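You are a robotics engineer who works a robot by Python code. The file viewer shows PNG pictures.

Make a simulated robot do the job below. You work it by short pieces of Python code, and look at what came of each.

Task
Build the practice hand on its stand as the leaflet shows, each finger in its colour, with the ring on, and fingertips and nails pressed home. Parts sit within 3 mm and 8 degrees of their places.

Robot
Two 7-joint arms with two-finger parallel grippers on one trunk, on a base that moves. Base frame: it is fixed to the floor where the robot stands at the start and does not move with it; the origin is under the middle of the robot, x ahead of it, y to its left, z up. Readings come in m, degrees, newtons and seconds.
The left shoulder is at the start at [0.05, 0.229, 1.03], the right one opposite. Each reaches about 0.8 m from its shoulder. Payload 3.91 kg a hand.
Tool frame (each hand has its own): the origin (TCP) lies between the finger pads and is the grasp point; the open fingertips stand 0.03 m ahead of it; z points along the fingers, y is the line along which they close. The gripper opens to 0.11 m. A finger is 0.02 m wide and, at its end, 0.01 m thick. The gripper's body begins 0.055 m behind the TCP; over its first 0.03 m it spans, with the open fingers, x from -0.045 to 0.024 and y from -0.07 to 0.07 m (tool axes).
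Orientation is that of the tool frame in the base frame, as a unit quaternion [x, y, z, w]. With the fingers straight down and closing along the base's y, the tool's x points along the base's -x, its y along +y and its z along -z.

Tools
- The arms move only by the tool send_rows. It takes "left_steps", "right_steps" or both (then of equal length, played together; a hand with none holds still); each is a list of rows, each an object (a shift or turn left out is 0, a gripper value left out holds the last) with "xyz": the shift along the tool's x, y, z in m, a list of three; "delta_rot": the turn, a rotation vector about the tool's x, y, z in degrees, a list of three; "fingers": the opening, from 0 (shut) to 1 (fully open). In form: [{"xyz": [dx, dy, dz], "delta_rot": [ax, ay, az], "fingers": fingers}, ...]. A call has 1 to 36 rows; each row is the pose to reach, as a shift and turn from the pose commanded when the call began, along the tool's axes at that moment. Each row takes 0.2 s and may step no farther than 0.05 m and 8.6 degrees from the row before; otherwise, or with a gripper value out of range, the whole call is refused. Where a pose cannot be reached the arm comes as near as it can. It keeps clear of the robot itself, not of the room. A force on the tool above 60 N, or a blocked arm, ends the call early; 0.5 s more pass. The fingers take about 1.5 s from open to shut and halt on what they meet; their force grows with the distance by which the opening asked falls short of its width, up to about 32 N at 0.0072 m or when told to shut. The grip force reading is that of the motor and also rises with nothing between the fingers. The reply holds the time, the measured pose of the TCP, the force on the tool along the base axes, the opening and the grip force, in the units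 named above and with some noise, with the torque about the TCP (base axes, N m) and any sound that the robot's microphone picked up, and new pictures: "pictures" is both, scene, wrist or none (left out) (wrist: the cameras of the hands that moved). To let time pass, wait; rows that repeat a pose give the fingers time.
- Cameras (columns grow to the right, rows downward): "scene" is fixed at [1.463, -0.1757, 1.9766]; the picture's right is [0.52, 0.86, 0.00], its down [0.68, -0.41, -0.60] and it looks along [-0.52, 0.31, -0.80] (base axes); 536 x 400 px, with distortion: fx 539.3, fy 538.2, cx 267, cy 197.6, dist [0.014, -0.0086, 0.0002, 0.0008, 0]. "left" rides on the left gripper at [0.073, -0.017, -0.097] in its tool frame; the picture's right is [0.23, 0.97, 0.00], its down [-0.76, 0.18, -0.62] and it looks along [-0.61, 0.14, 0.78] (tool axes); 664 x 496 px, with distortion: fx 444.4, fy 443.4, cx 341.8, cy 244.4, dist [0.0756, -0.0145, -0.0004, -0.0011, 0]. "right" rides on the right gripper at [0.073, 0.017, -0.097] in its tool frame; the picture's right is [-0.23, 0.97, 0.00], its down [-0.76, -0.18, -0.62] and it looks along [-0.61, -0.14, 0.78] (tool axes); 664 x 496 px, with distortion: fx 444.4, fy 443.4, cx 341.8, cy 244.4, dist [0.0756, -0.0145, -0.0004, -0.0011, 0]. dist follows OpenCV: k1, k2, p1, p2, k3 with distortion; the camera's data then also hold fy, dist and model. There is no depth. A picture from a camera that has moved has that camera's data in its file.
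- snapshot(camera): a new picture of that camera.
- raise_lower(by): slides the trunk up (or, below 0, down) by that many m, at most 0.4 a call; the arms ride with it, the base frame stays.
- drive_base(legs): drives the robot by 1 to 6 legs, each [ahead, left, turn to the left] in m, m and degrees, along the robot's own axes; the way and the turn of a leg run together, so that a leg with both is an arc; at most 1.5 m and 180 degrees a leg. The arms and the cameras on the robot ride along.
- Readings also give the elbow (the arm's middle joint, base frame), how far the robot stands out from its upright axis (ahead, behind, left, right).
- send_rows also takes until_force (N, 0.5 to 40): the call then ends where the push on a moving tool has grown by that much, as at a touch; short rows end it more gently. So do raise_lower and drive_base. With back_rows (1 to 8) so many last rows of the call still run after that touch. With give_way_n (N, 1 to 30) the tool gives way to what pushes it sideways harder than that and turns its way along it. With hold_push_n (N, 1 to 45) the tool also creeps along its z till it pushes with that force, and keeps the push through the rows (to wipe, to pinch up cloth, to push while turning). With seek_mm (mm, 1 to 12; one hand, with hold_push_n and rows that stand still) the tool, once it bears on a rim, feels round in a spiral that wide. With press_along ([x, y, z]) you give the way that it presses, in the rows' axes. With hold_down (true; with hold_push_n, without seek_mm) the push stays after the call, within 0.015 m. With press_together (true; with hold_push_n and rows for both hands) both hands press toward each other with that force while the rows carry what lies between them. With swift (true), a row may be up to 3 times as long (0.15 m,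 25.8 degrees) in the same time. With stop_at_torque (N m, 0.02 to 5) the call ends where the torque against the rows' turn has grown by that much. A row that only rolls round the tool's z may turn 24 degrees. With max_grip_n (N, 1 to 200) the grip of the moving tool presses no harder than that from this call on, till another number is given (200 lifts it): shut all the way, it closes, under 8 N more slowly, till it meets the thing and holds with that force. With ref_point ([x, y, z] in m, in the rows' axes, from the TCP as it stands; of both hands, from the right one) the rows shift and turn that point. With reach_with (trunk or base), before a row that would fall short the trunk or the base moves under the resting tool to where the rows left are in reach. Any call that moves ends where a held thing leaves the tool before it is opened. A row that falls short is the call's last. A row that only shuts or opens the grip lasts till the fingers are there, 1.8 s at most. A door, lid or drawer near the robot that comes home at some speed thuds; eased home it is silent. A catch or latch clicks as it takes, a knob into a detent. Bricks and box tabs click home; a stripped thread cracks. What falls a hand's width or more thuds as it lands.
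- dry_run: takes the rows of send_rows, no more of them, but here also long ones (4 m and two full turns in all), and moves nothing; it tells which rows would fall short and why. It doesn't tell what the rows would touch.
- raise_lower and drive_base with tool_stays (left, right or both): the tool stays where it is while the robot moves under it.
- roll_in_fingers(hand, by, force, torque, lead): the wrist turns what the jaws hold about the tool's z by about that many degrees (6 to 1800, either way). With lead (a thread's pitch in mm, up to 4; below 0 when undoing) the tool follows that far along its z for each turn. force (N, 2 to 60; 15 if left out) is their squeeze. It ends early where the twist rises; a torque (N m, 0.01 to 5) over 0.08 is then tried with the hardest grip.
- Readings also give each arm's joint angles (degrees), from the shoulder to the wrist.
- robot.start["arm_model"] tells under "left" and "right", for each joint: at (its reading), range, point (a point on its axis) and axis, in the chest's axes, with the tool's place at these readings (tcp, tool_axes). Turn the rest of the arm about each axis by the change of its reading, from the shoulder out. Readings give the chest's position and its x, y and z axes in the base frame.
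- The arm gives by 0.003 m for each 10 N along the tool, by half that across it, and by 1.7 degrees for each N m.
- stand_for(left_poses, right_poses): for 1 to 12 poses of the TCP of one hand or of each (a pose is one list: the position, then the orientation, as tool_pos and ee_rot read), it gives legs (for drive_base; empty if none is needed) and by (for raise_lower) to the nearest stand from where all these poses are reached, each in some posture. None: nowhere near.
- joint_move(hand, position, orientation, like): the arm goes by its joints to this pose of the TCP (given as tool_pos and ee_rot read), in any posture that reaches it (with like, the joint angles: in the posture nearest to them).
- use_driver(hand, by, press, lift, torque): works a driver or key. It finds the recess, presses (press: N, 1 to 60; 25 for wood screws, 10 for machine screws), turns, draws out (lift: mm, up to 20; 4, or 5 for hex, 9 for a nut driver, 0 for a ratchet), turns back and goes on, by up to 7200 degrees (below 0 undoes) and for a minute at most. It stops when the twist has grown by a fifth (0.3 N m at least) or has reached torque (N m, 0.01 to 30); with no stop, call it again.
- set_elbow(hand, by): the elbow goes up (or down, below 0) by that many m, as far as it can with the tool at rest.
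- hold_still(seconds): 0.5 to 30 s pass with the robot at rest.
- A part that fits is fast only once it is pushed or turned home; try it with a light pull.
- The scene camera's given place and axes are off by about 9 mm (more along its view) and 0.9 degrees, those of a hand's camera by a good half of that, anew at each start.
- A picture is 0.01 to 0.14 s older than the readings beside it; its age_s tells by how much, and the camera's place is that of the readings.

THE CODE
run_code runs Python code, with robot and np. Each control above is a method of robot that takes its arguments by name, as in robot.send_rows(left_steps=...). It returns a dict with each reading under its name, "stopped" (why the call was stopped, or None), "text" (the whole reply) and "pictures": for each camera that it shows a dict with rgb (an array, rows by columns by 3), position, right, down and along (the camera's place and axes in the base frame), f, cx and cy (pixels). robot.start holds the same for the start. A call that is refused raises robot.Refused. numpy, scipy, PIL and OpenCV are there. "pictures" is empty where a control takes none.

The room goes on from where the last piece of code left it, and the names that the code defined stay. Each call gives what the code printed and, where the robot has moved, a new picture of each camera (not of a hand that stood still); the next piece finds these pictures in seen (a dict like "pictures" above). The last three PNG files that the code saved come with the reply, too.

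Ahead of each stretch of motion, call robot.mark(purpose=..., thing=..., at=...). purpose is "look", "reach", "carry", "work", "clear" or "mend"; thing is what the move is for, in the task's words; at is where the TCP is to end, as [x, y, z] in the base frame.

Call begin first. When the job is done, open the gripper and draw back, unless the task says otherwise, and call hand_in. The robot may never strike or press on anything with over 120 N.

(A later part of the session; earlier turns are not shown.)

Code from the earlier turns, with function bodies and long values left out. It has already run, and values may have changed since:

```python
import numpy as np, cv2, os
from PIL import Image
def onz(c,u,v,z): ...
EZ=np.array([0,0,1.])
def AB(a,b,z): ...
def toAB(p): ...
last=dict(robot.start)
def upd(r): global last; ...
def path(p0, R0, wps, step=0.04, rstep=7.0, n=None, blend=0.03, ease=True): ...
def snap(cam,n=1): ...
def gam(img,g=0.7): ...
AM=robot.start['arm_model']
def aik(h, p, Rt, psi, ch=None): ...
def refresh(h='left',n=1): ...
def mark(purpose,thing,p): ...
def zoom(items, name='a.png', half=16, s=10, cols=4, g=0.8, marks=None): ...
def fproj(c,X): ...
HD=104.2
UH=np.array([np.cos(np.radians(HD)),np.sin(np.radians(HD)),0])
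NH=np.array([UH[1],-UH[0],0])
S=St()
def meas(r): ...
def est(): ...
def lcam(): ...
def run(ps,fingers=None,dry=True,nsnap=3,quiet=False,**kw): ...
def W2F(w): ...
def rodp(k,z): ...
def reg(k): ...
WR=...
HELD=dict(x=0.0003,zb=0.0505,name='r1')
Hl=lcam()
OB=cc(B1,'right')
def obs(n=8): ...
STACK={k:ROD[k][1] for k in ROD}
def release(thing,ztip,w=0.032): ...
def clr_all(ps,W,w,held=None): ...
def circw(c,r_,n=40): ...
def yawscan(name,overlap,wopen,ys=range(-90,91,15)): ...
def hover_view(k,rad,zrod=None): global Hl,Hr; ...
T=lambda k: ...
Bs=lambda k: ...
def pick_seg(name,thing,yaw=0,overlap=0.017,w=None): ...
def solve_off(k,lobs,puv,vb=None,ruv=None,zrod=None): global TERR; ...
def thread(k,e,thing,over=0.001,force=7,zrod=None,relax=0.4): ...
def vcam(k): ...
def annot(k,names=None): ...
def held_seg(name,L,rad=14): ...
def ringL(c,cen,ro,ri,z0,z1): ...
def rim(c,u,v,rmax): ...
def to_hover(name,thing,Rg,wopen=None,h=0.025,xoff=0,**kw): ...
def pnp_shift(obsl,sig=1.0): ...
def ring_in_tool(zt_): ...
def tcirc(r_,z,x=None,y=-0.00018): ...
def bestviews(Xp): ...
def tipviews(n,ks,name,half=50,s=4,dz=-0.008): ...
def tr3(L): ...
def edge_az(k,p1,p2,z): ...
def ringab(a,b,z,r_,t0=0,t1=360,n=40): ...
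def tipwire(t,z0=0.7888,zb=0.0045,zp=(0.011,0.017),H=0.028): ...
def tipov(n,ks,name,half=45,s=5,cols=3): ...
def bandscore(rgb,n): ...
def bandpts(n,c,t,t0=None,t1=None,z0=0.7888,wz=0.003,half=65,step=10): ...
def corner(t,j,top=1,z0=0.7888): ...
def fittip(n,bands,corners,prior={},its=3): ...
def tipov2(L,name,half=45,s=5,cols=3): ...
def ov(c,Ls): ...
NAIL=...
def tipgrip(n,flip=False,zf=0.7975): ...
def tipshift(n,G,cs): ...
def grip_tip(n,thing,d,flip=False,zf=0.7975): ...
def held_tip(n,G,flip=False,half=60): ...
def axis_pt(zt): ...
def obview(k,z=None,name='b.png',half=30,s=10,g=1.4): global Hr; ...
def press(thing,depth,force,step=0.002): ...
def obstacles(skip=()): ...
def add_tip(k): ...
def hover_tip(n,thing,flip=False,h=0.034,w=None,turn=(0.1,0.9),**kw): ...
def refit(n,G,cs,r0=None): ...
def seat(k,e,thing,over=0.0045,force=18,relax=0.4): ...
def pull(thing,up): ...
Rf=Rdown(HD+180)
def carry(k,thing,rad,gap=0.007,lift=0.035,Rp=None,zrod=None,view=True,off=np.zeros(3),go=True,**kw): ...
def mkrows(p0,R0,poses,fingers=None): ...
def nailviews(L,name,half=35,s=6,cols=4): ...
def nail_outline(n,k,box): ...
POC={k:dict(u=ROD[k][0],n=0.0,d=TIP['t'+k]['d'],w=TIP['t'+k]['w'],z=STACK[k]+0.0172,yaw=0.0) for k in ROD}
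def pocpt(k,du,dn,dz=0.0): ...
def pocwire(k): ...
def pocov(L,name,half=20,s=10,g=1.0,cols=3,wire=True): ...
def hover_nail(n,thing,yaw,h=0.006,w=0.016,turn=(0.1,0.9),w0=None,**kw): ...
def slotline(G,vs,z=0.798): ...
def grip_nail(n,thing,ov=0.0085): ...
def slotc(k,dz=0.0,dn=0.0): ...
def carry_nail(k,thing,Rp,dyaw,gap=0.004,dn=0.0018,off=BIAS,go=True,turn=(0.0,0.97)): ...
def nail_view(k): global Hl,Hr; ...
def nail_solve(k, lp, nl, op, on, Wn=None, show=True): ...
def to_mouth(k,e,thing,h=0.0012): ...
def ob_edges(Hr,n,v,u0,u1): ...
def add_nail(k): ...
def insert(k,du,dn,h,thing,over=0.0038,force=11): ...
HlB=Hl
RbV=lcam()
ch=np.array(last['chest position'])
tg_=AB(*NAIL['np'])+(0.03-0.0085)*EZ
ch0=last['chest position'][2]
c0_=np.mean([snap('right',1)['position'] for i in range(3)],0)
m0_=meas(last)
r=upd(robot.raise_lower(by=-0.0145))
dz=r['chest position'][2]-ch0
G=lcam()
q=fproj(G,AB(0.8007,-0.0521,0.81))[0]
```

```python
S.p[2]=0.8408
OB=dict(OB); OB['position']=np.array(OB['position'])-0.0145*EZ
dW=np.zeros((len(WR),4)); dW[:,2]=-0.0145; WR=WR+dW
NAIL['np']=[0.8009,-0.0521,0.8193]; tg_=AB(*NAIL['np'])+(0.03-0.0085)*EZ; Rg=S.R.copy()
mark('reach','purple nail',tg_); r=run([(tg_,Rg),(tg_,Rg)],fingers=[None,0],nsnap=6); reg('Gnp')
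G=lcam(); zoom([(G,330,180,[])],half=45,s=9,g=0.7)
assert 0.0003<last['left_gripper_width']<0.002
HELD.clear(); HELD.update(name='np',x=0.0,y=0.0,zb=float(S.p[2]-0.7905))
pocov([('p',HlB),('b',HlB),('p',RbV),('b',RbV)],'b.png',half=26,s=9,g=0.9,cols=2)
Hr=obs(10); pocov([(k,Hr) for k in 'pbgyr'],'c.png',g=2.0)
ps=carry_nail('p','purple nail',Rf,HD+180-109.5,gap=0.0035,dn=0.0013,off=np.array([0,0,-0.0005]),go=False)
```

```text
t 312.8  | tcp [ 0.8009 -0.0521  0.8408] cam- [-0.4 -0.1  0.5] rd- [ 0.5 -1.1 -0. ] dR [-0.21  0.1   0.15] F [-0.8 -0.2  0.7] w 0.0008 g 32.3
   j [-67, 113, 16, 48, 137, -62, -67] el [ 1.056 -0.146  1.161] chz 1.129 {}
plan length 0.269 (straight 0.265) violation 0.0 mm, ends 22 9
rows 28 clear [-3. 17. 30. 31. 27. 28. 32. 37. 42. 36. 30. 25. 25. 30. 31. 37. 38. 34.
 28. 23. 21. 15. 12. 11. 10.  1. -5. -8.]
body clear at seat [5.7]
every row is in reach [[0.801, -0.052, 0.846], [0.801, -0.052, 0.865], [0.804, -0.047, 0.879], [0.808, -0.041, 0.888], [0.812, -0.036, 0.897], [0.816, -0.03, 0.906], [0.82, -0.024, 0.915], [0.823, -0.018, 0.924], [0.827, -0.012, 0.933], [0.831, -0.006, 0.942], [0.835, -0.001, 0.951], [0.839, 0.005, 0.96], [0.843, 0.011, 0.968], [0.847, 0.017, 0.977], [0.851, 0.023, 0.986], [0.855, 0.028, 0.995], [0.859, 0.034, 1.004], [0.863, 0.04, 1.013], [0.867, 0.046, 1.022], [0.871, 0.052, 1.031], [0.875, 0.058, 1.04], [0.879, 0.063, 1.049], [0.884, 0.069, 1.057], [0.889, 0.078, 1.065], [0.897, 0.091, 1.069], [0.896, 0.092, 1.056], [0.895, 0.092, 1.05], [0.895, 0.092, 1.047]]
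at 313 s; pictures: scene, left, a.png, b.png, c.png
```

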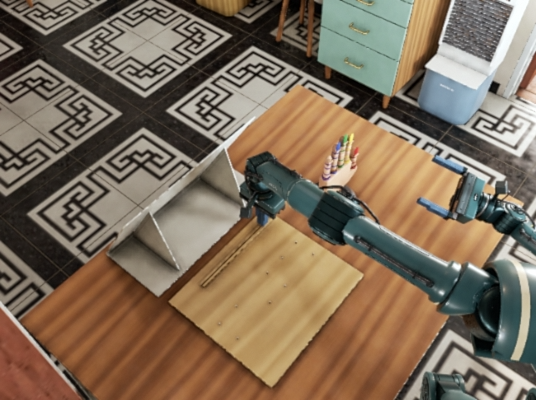

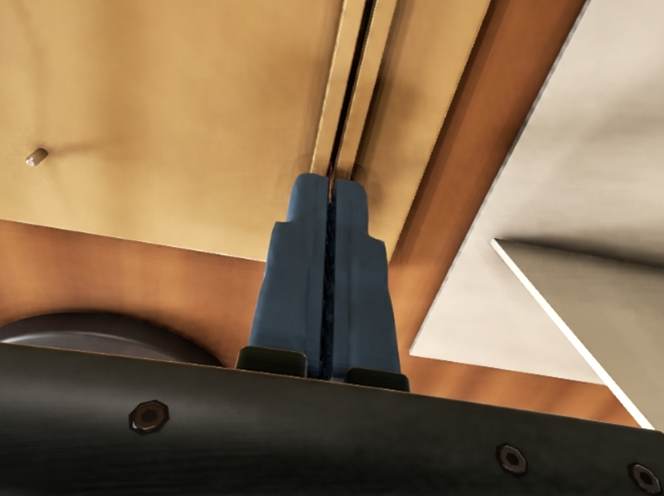

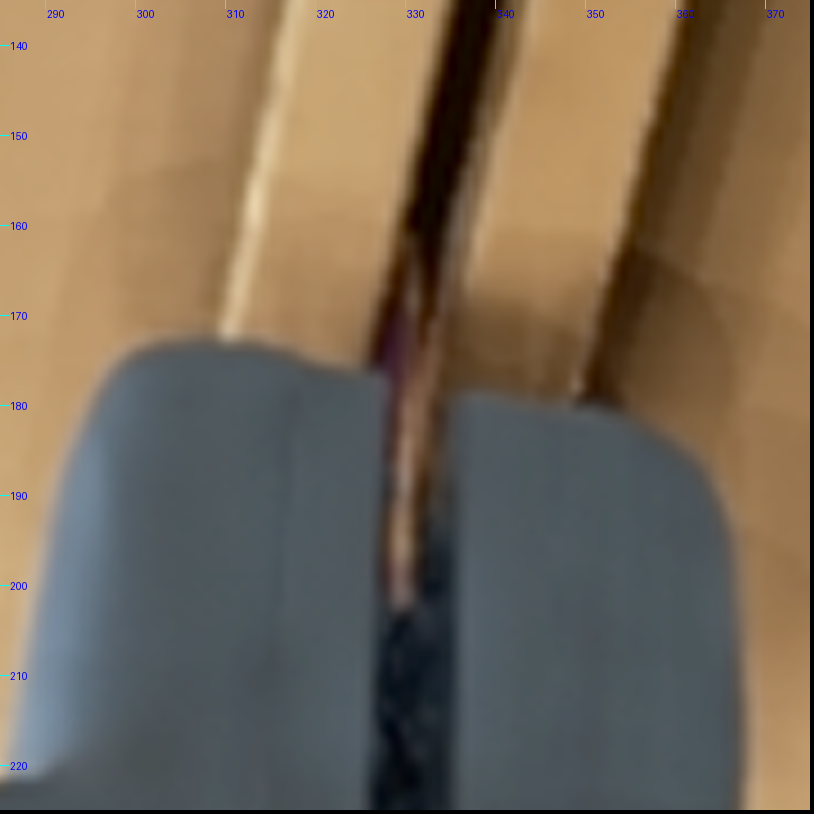

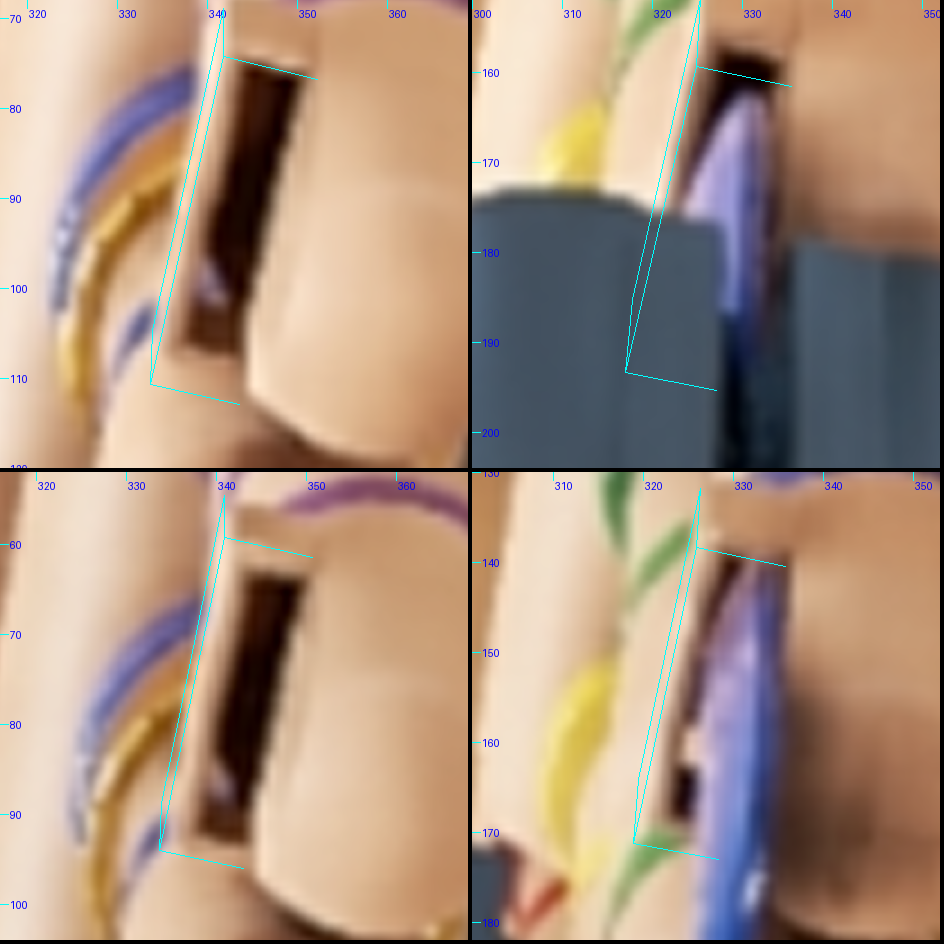

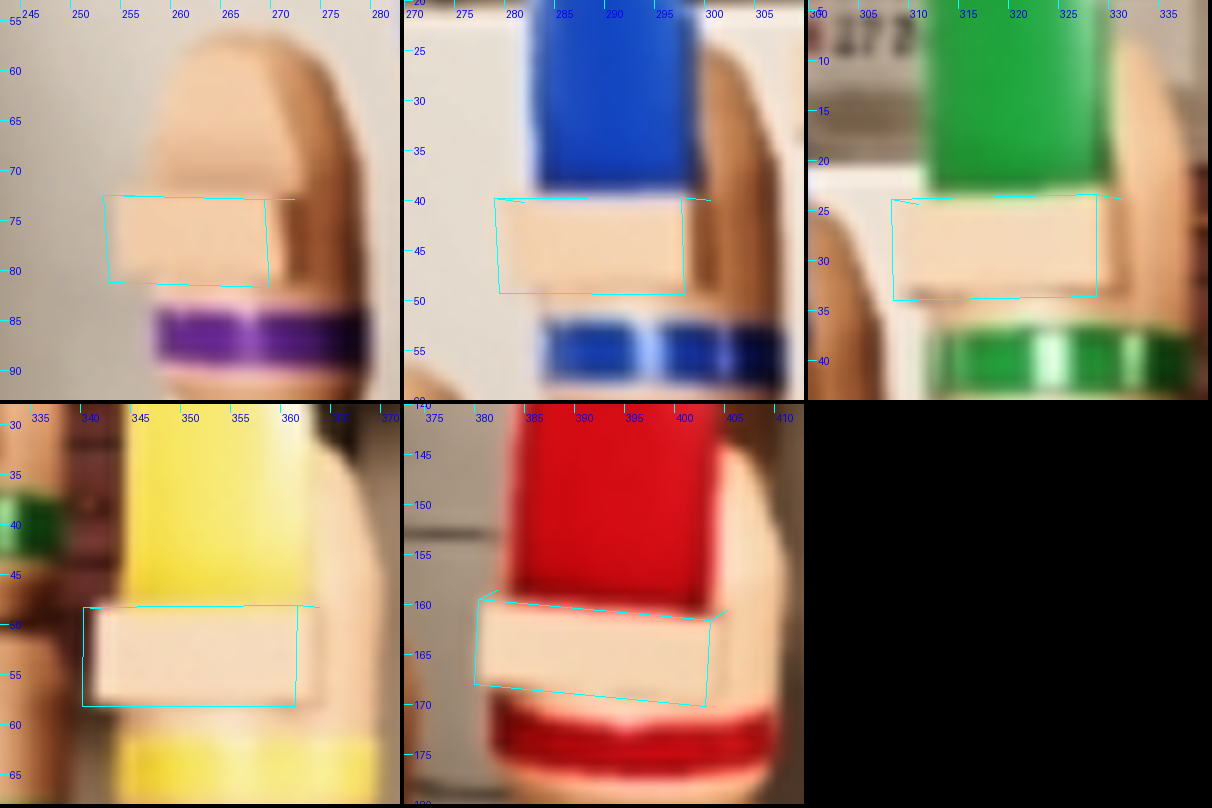

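```python
def inner(k,s_,f_): t=POC[k]; return pocpt(k,s_*(t['w']/2-0.00095),t['d']-(0.00085 if f_ else 0.00375))
def relcal(c,Lb,Lp):
    def sh(k,L): return np.mean([onz(c,*uv,POC[k]['z'])-inner(k,s_,f_) for s_,f_,uv in L],0)
    db,dp=sh('b',Lb),sh('p',Lp); print('blue',np.round([db@UH*1e3,db@NH*1e3],2),'purple',np.round([dp@UH*1e3,dp@NH*1e3],2)); return dp-db
d1=relcal(HlB,[(-1,1,(326.8,157)),(-1,0,(334.5,158.4))],[(-1,1,(343.6,75)),(-1,0,(351.2,76.7)),(1,1,(335.7,106)),(1,0,(343.7,107.6))])
d2=relcal(RbV,[(-1,1,(328.2,138.7)),(-1,0,(336.3,139.5))],[(-1,1,(343,62.7)),(-1,0,(350.2,64)),(1,1,(336.6,92)),(1,0,(343.8,93.6))])
print('purple rel',[np.round([d_@UH*1e3,d_@NH*1e3],2) for d_ in(d1,d2)])
POC['p']['u']+=0.0006; POC['p']['n']+=float((d1+d2)/2@NH)
r=carry_nail('p','purple nail',Rf,HD+180-109.5,gap=0.0035,dn=0.0013,off=np.array([0,0,-0.0005]))
pocov([(k,Hl) for k in 'pbg'],'c.png',half=26,s=8,g=0.9)
```

```text
blue [-2.08  0.38] purple [-1.    0.25]
blue [-1.21 -0.21] purple [-0.03 -0.25]
purple rel [array([ 1.09, -0.13]), array([ 1.18, -0.04])]
plan length 0.269 (straight 0.265) violation 0.0 mm, ends 22 8
rows 28 clear [-3. 17. 30. 30. 27. 28. 32. 37. 44. 38. 32. 27. 27. 31. 32. 38. 39. 34.
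 29. 23. 21. 15. 11. 11. 10.  1. -5. -8.]
body clear at seat [5.1]
t 318.9  | tcp [0.8947 0.0931 1.0469] cam- [ 0.3 -2.  -0.4] rd- [-1.  -2.   0.7] dR [ 0.33 -0.17  0.14] F [ 0.7 -0.5  0.3] w 0.0007 g 32.0
   j [-31, 130, 8, 70, 133, -78, 134] el [ 1.098 -0.125  1.286] chz 1.1273 {}
left: slot centre [323.8 168.7] nail bottom [327.  173.4] | observer: slot [263.9  72.8] nail bottom [262.6  68.3]
at 319 s; pictures: scene, left, a.png, b.png, c.png
```

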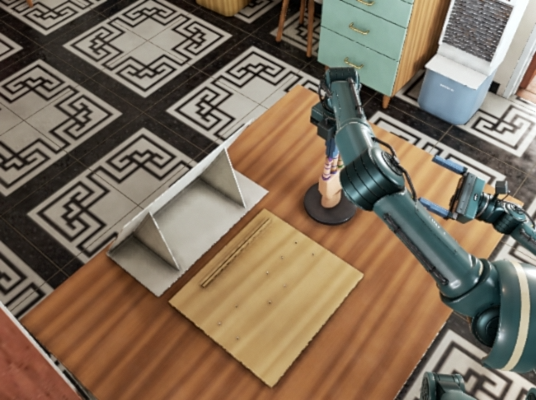

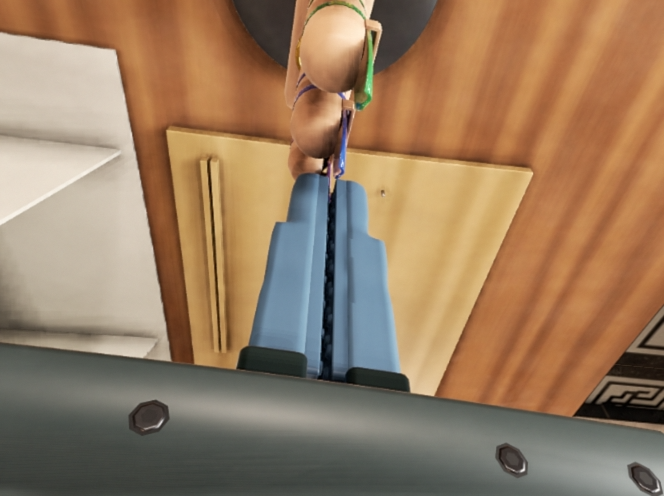

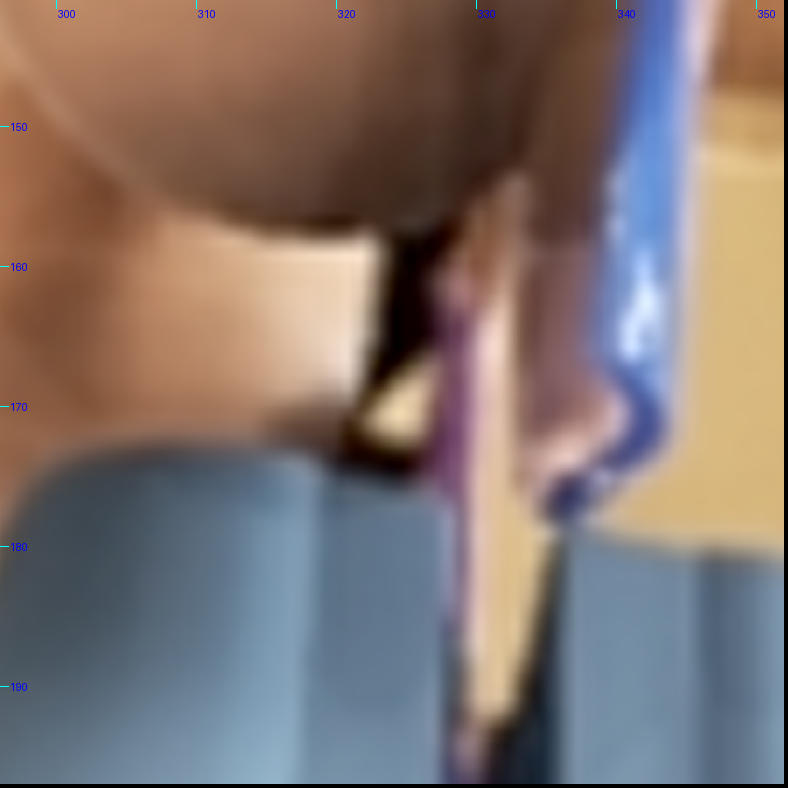

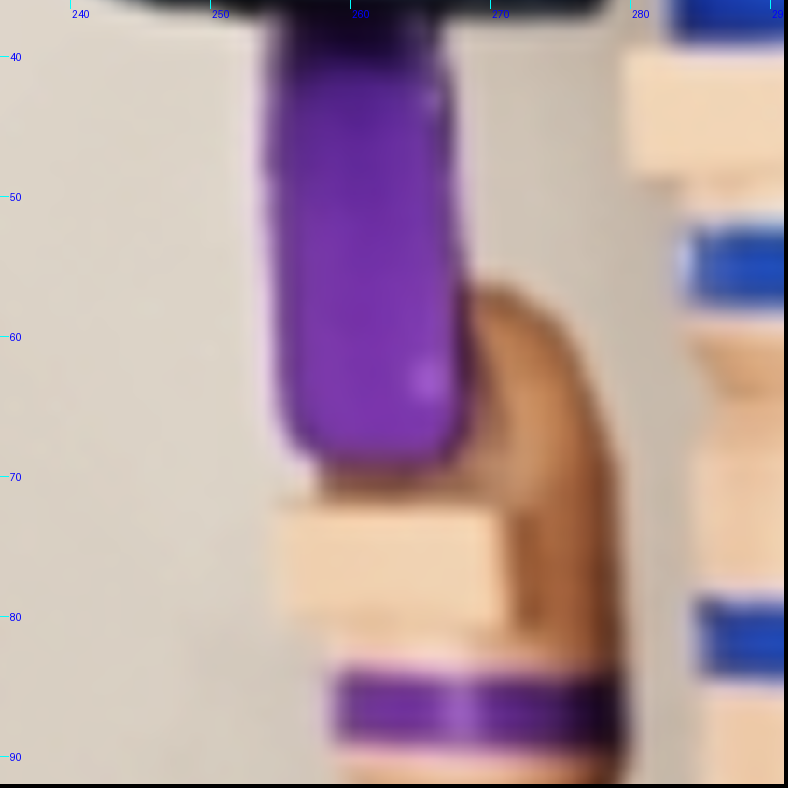

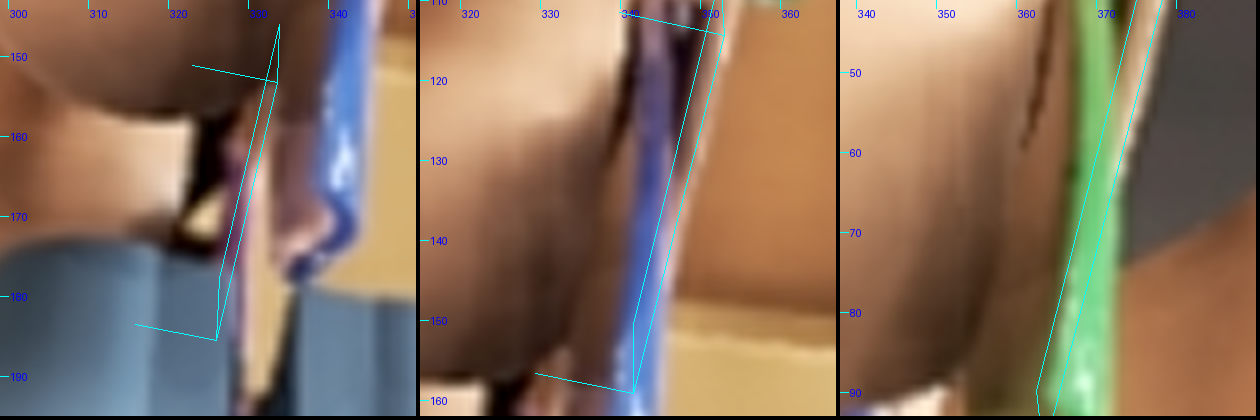

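```python
g_=Hr['rgb'].astype(float)
for v in (48,52): print(v,g_[v,249:274].mean(1).round().astype(int))
for v in (75,77): print(v,g_[v,250:276].mean(1).round().astype(int),'\n',(g_[v,250:260,0]-g_[v,250:260,2]).astype(int))
t=POC['p']; wi=t['w']/2-0.00095
e=nail_solve('p',[((wi-0.0025,t['d']-0.00375),(323.2,158))],[(-0.0011,(327.3,161.5))],(254.6,271.0,76,71.8),(254.0,267.8,50,69.3))
```

```text
48 [227 227 228 232 227 179 144 137 136 138 139 137 137 139 142 144 147 142
 154 208 219 217 216 216 216]
52 [226 227 227 230 229 201 157 145 147 148 148 146 144 144 145 147 149 146
 150 192 216 217 216 216 216]
75 [225 224 224 224 224 225 224 224 223 223 224 224 225 225 225 226 225 226
 226 225 214 180 145 139 148 148] 
 [15 15 15 17 24 33 40 43 44 44]
77 [224 224 223 223 224 226 224 224 223 223 224 224 225 225 225 225 226 225
 225 225 216 186 150 140 143 145] 
 [15 15 16 17 23 31 38 43 44 44]
tool err u,n,z [-0.75 -0.29 -0.26] nail dx,dy,dzb [-0.53 -0.    0.61] pocket [ 0.25 -0.    0.4 ] obs [ 0.11 -0.31]
nail-slot u,n,z [-1.32  1.23  1.73] res [-0.   0.2 -0.  -0.3  0.  -0.   0.2 -0.1] widths [16.1 16.4 13.6 13.8]
at 319 s; pictures: c.png
```

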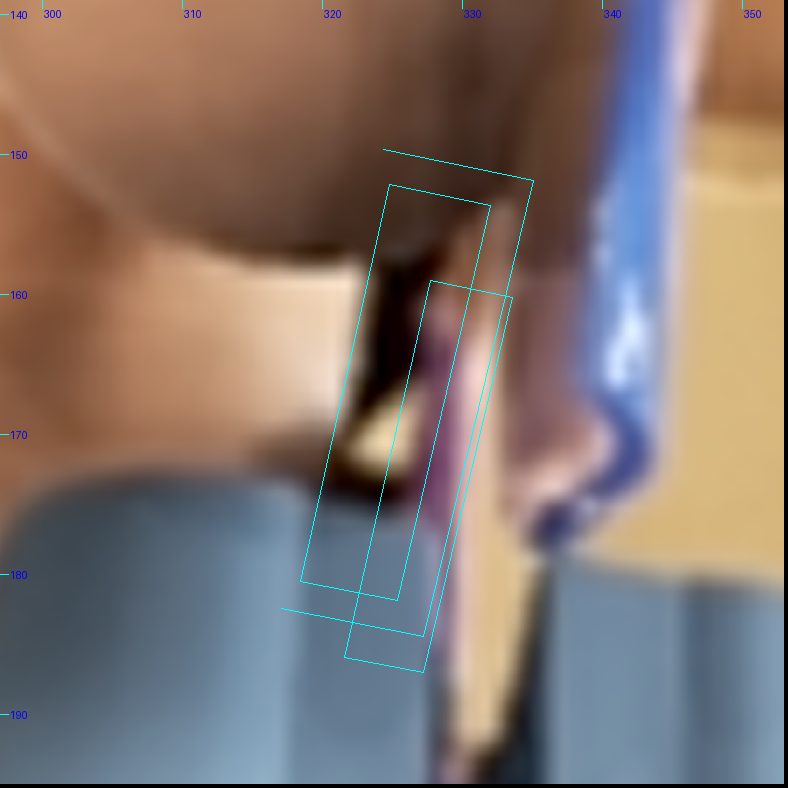

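```python
r=insert('p',0.00130,-0.00122,e[2],'purple nail')
```

```text
t 320.7  | tcp [0.8936 0.0945 1.0362] cam- [-0.1 -0.8  2.8] rd- [-0.4 -2.7  2.8] dR [0.29 0.15 0.11] F [-1.2 -1.4  4.5] w 0.0007 g 32.2
   j [-32, 129, 8, 70, 132, -77, 134] el [ 1.097 -0.124  1.284] chz 1.1274 {'heard': 'snap'}
dropped 10.7; floor at 6.9 mm
at 321 s; pictures: scene, left, b.png, a.png
```

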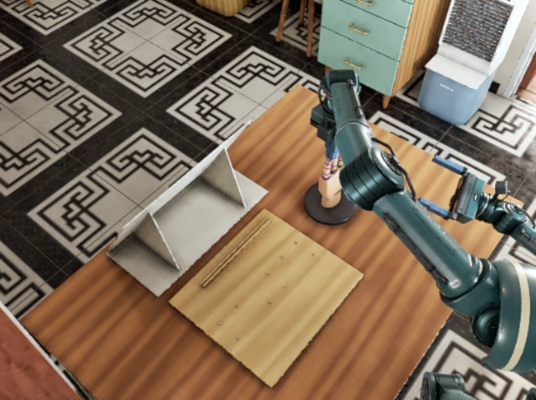

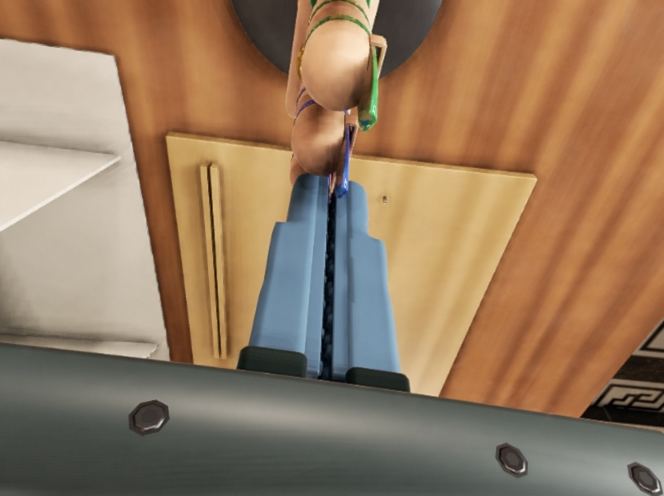

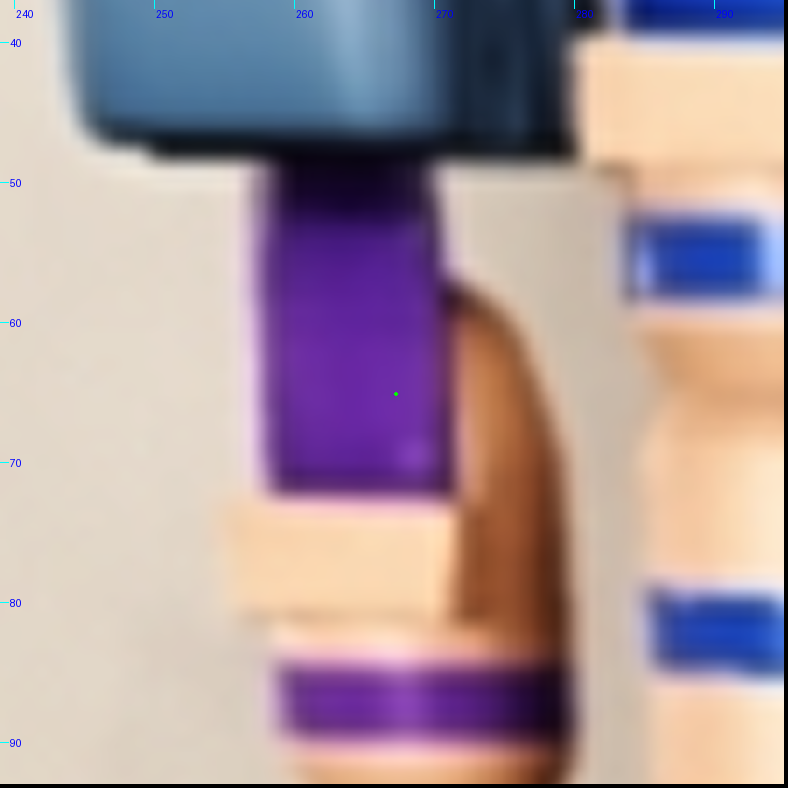

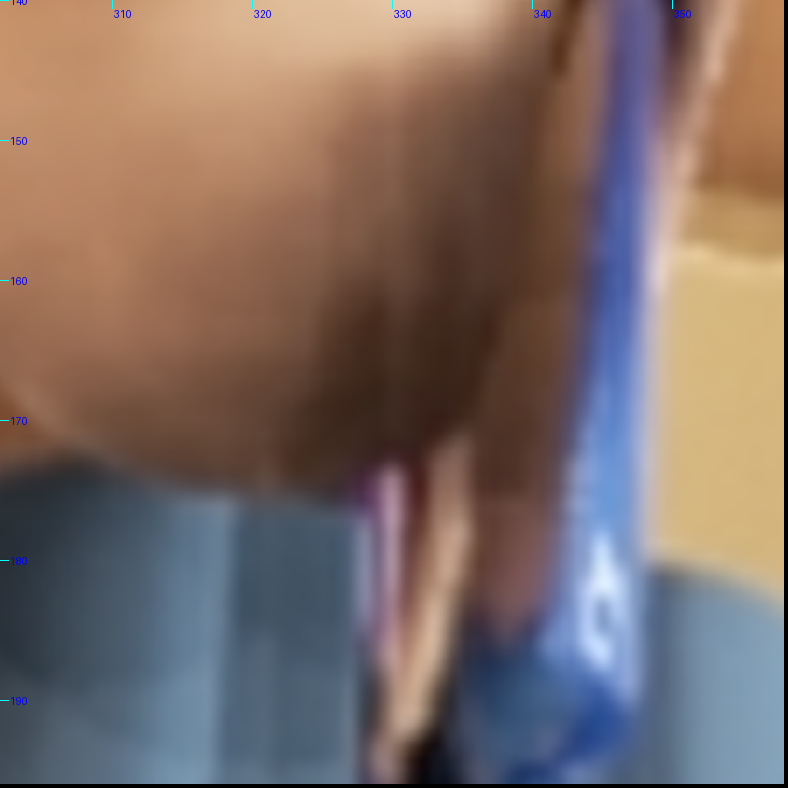

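```python
r=pull('purple nail',0.0052); obview('p',STACK['p']+0.022,name='c.png',half=28,s=14,g=1.8)
assert r['left_contact_force'][2]<-1.9
add_nail('p'); r=release('purple nail',POC['b']['z']+0.026+0.012,w=0.016); reg('Rfin')
Hr=obs(12); zoom([(Hr,330,130,[])],name='b.png',half=135,s=4,g=1.5)
G=lcam(); zoom([(G,345,110,[])],name='a.png',half=100,s=5,g=0.9)
```

```text
t 321.3  | tcp [0.8936 0.0945 1.0414] cam- [-0.  -1.5 -4.1] rd- [-0.5 -2.5 -2.3] dR [ 0.24  0.04 -0.05] F [-1.3 -0.8 -3. ] w 0.0007 g 31.3
t 322.7  | tcp [0.8936 0.0945 1.0832] cam- [ 0.9 -2.8  0.5] rd- [ 0.2 -2.2  0.3] dR [ 0.14  0.13 -0.05] F [-0.7  0.   0.3] w 0.0157 g 0.0
at 323 s; pictures: scene, left, c.png, b.png, a.png
```

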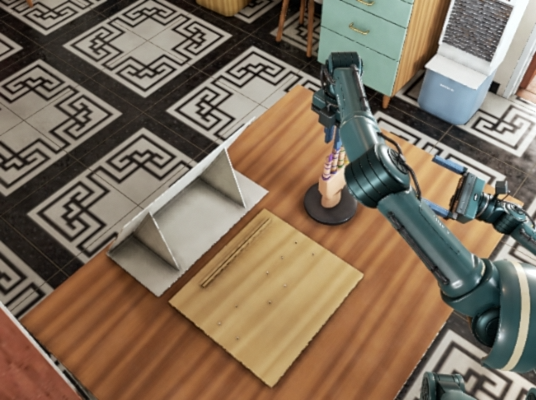

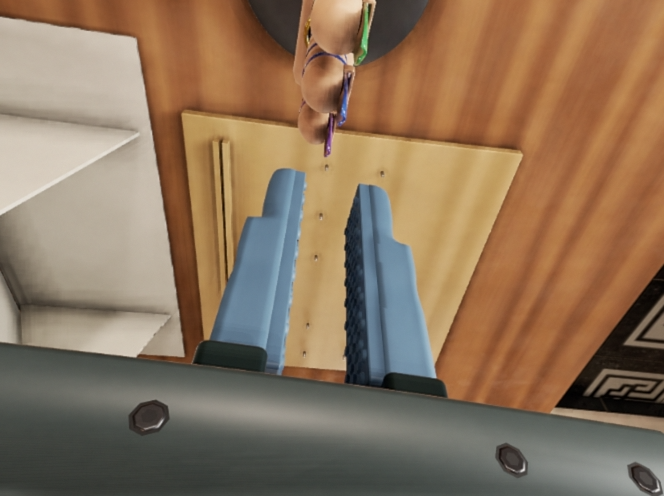

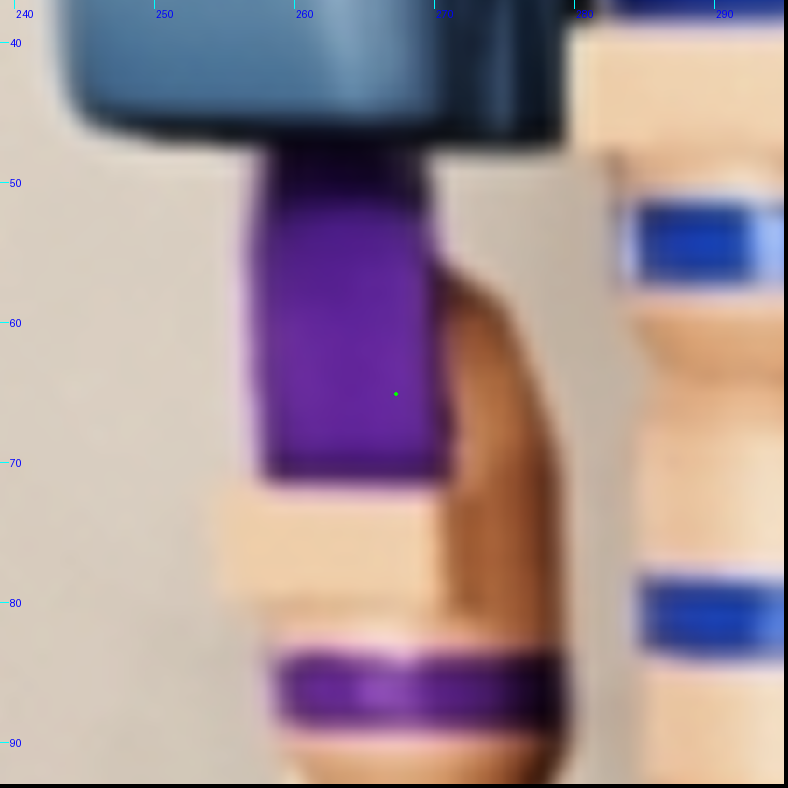

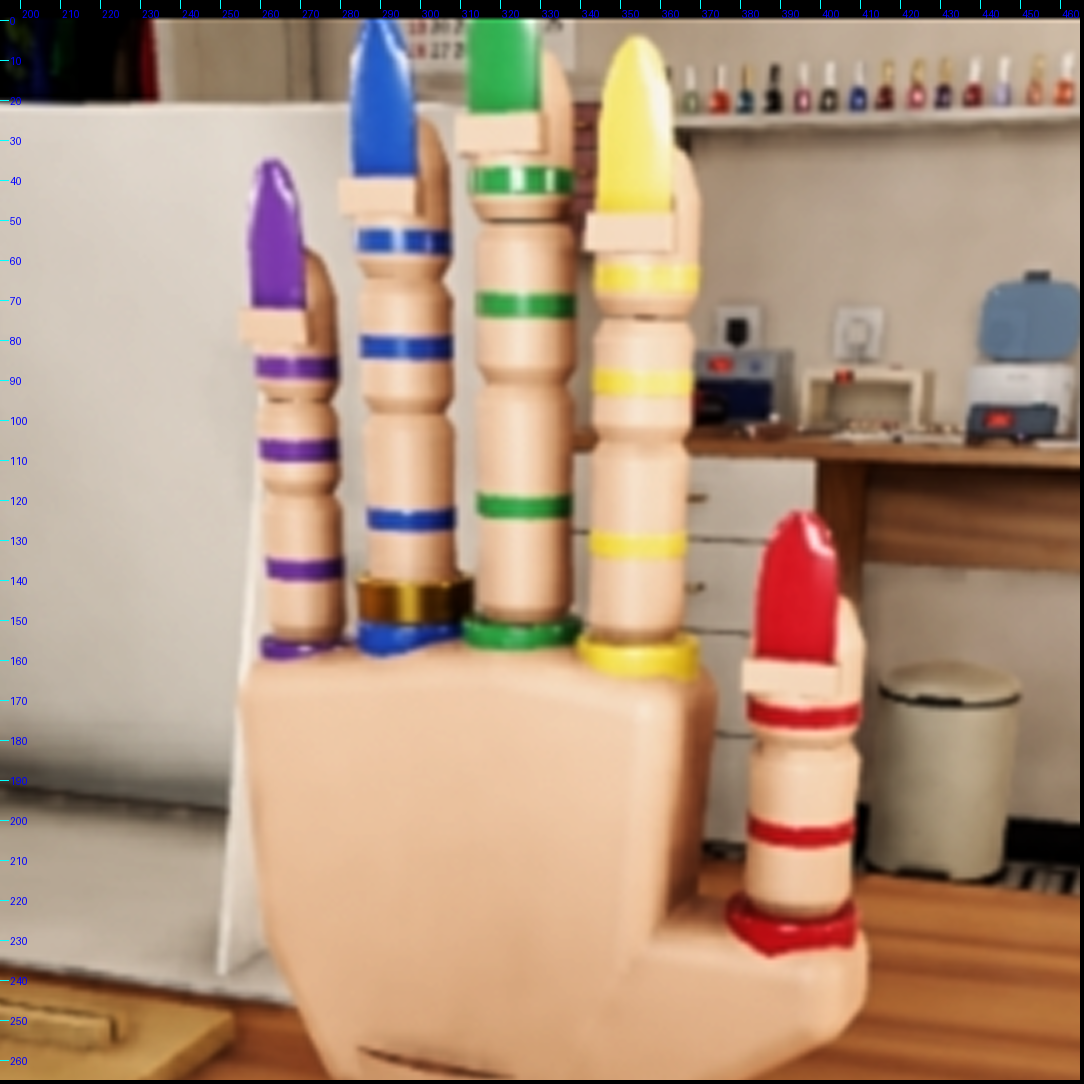

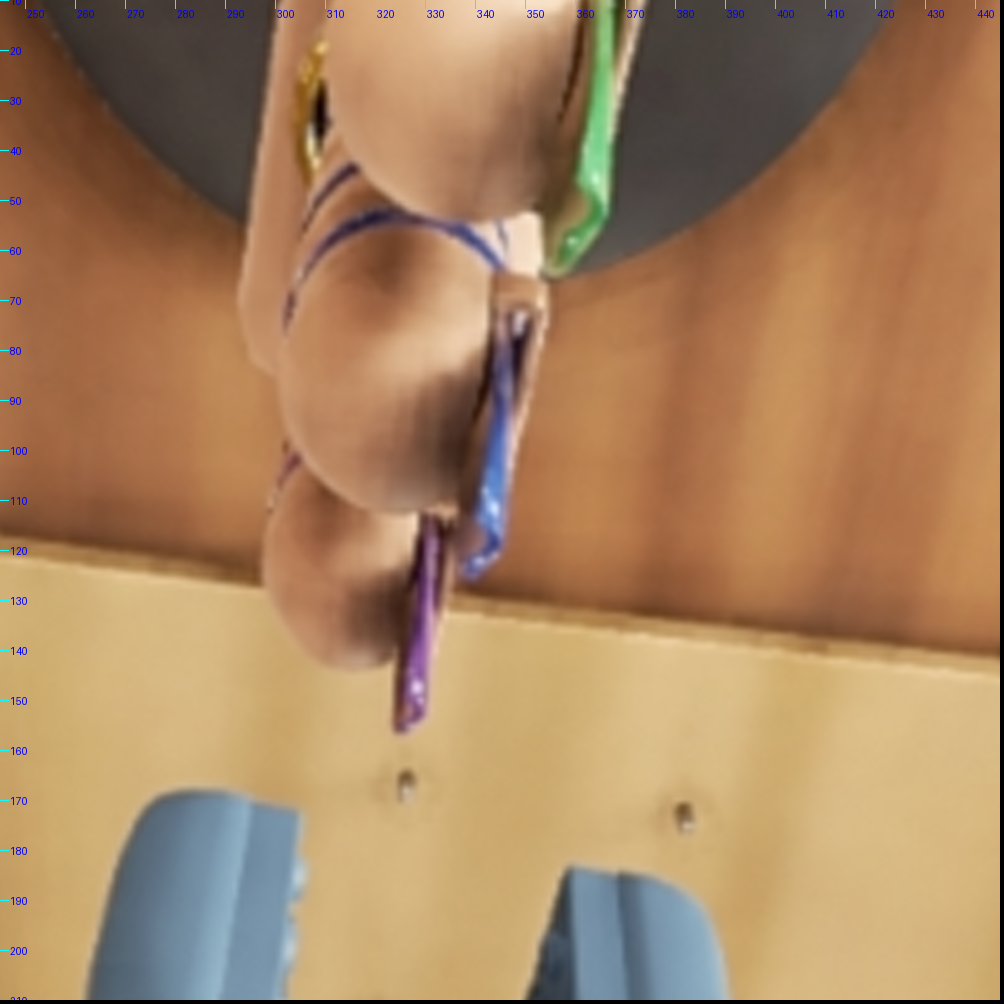

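```python
G=lcam(); zoom([(G,325,35,[],[fproj(G,circw(rodp('b',0.945),0.0115))])],name='c.png',half=34,s=10,g=0.9)
p,Rt=est(); goal=AB(1.02,-0.13,1.085)
ps=path(p,Rt,[(p-0.05*UH+0.015*EZ,Rt),(goal,Rt)],step=0.04,blend=0.03)
fs=[None,None]+list(np.linspace(0.35,1,len(ps)-2))
print([round(float(clr_all([q],obstacles(),0.016 if f is None else f*0.11)[0]*1000)) for q,f in zip(ps,fs)])
mark('clear','practice hand',goal); r=run(ps,fingers=fs)
Hr=obs(12); Image.fromarray(gam(Hr['rgb'],1.3)).crop((170,0,470,380)).resize((900,1140),Image.BICUBIC).save('a.png')
Sx=snap('scene',8); Image.fromarray(Sx['rgb']).crop((260,110,400,250)).resize((980,980),Image.BICUBIC).save('b.png')
```

```text
[37, 65, 86, 110, 139, 169, 202, 213]
t 324.7  | tcp [ 1.02   -0.13    1.0849] cam- [ 3.2 -2.7 -2.1] rd- [ 0.  -3.4 -0.9] dR [ 0.25  0.33 -0.24] F [ 0.3 -0.3  0.3] w 0.1102 g 0.1
   j [45, 136, -47, 112, 121, -85, 132] el [ 1.235 -0.345  1.287] chz 1.1277 {}
at 325 s; pictures: scene, left, c.png, a.png, b.png
```

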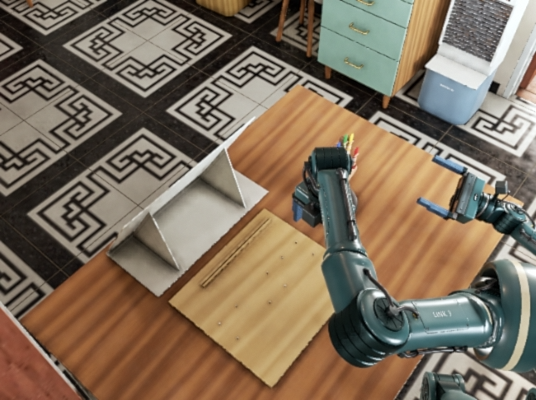

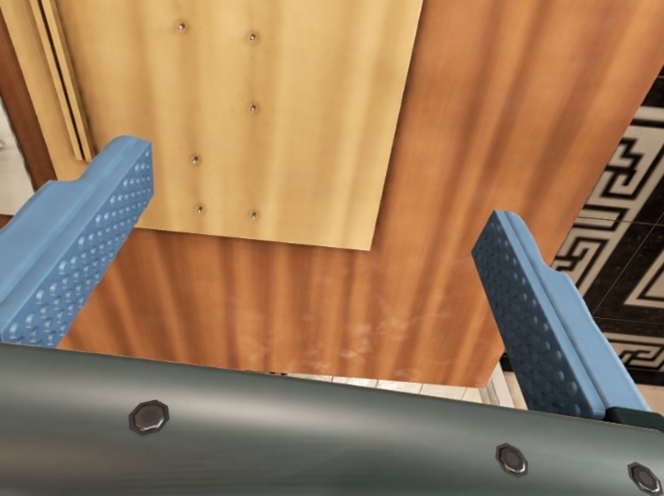

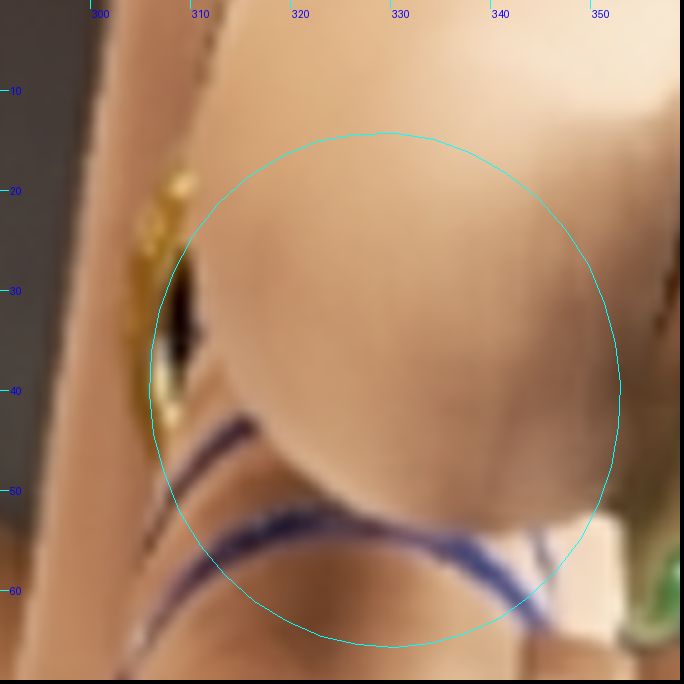

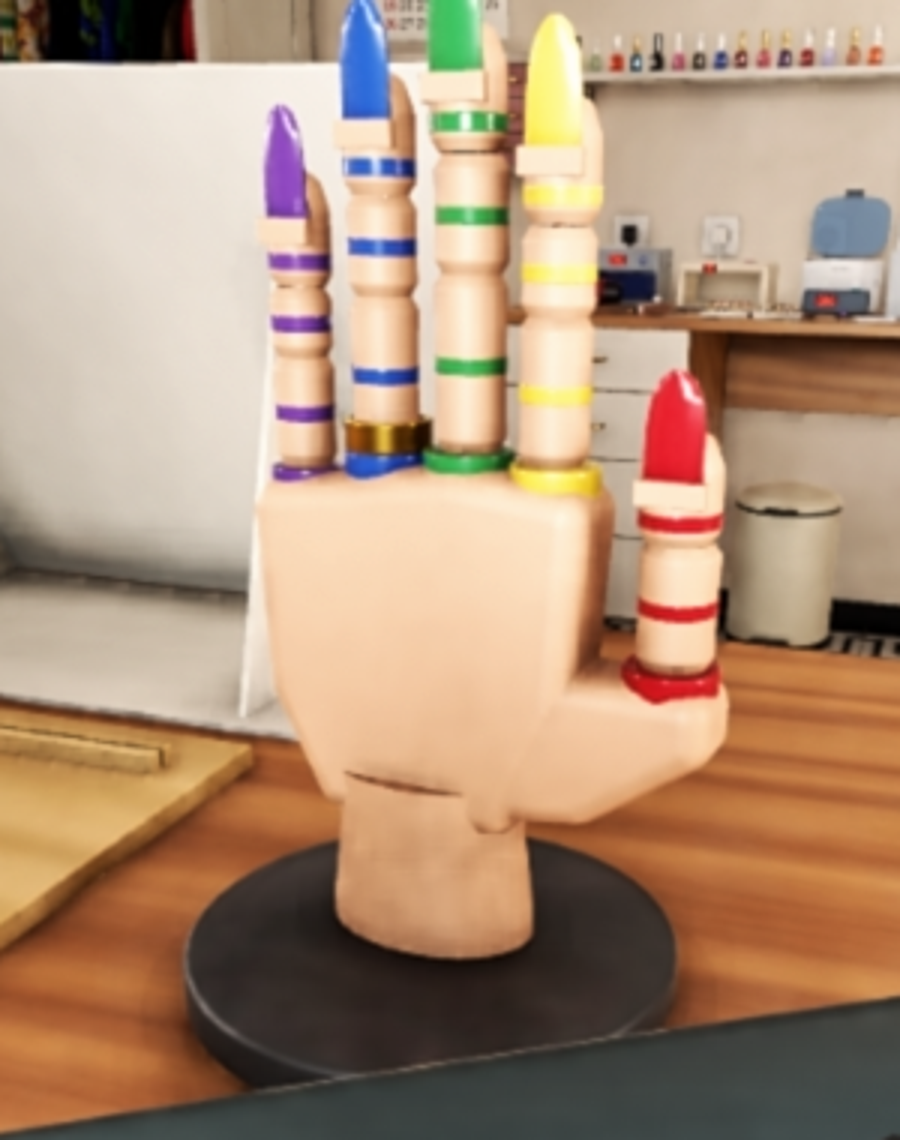

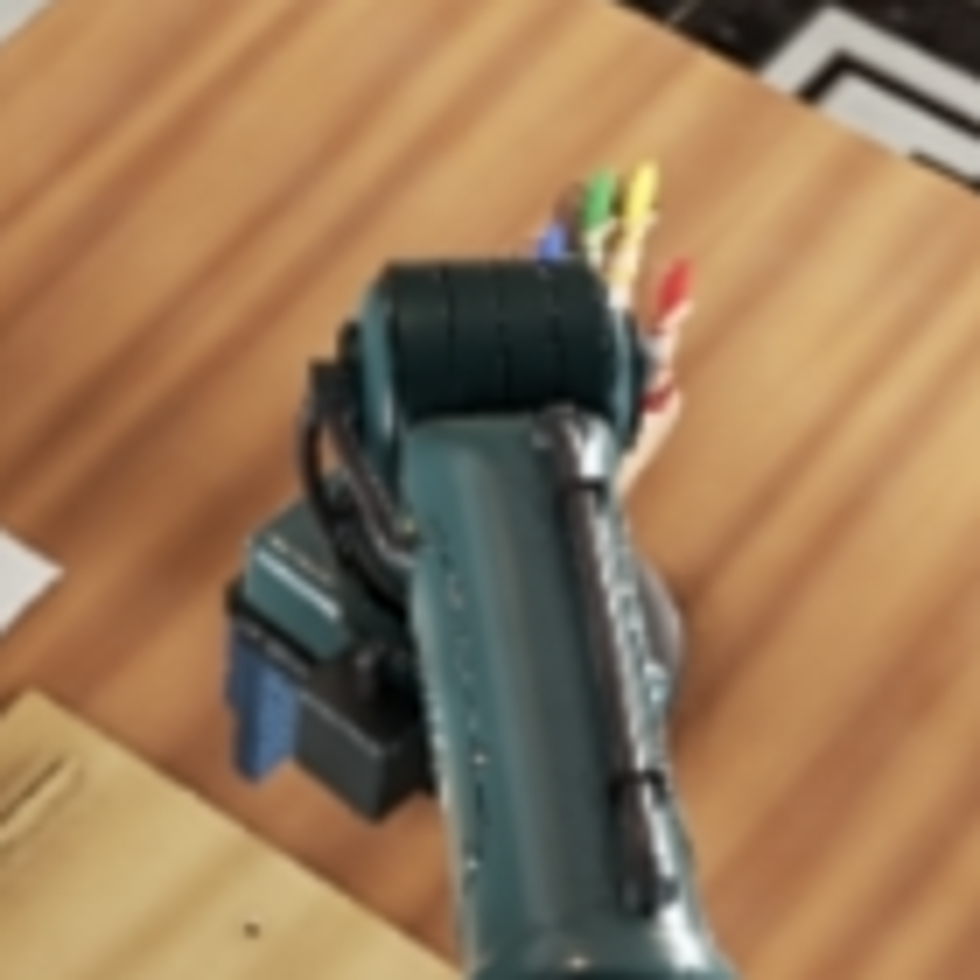

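Request:
hand_in()

```text
Handed in.
```

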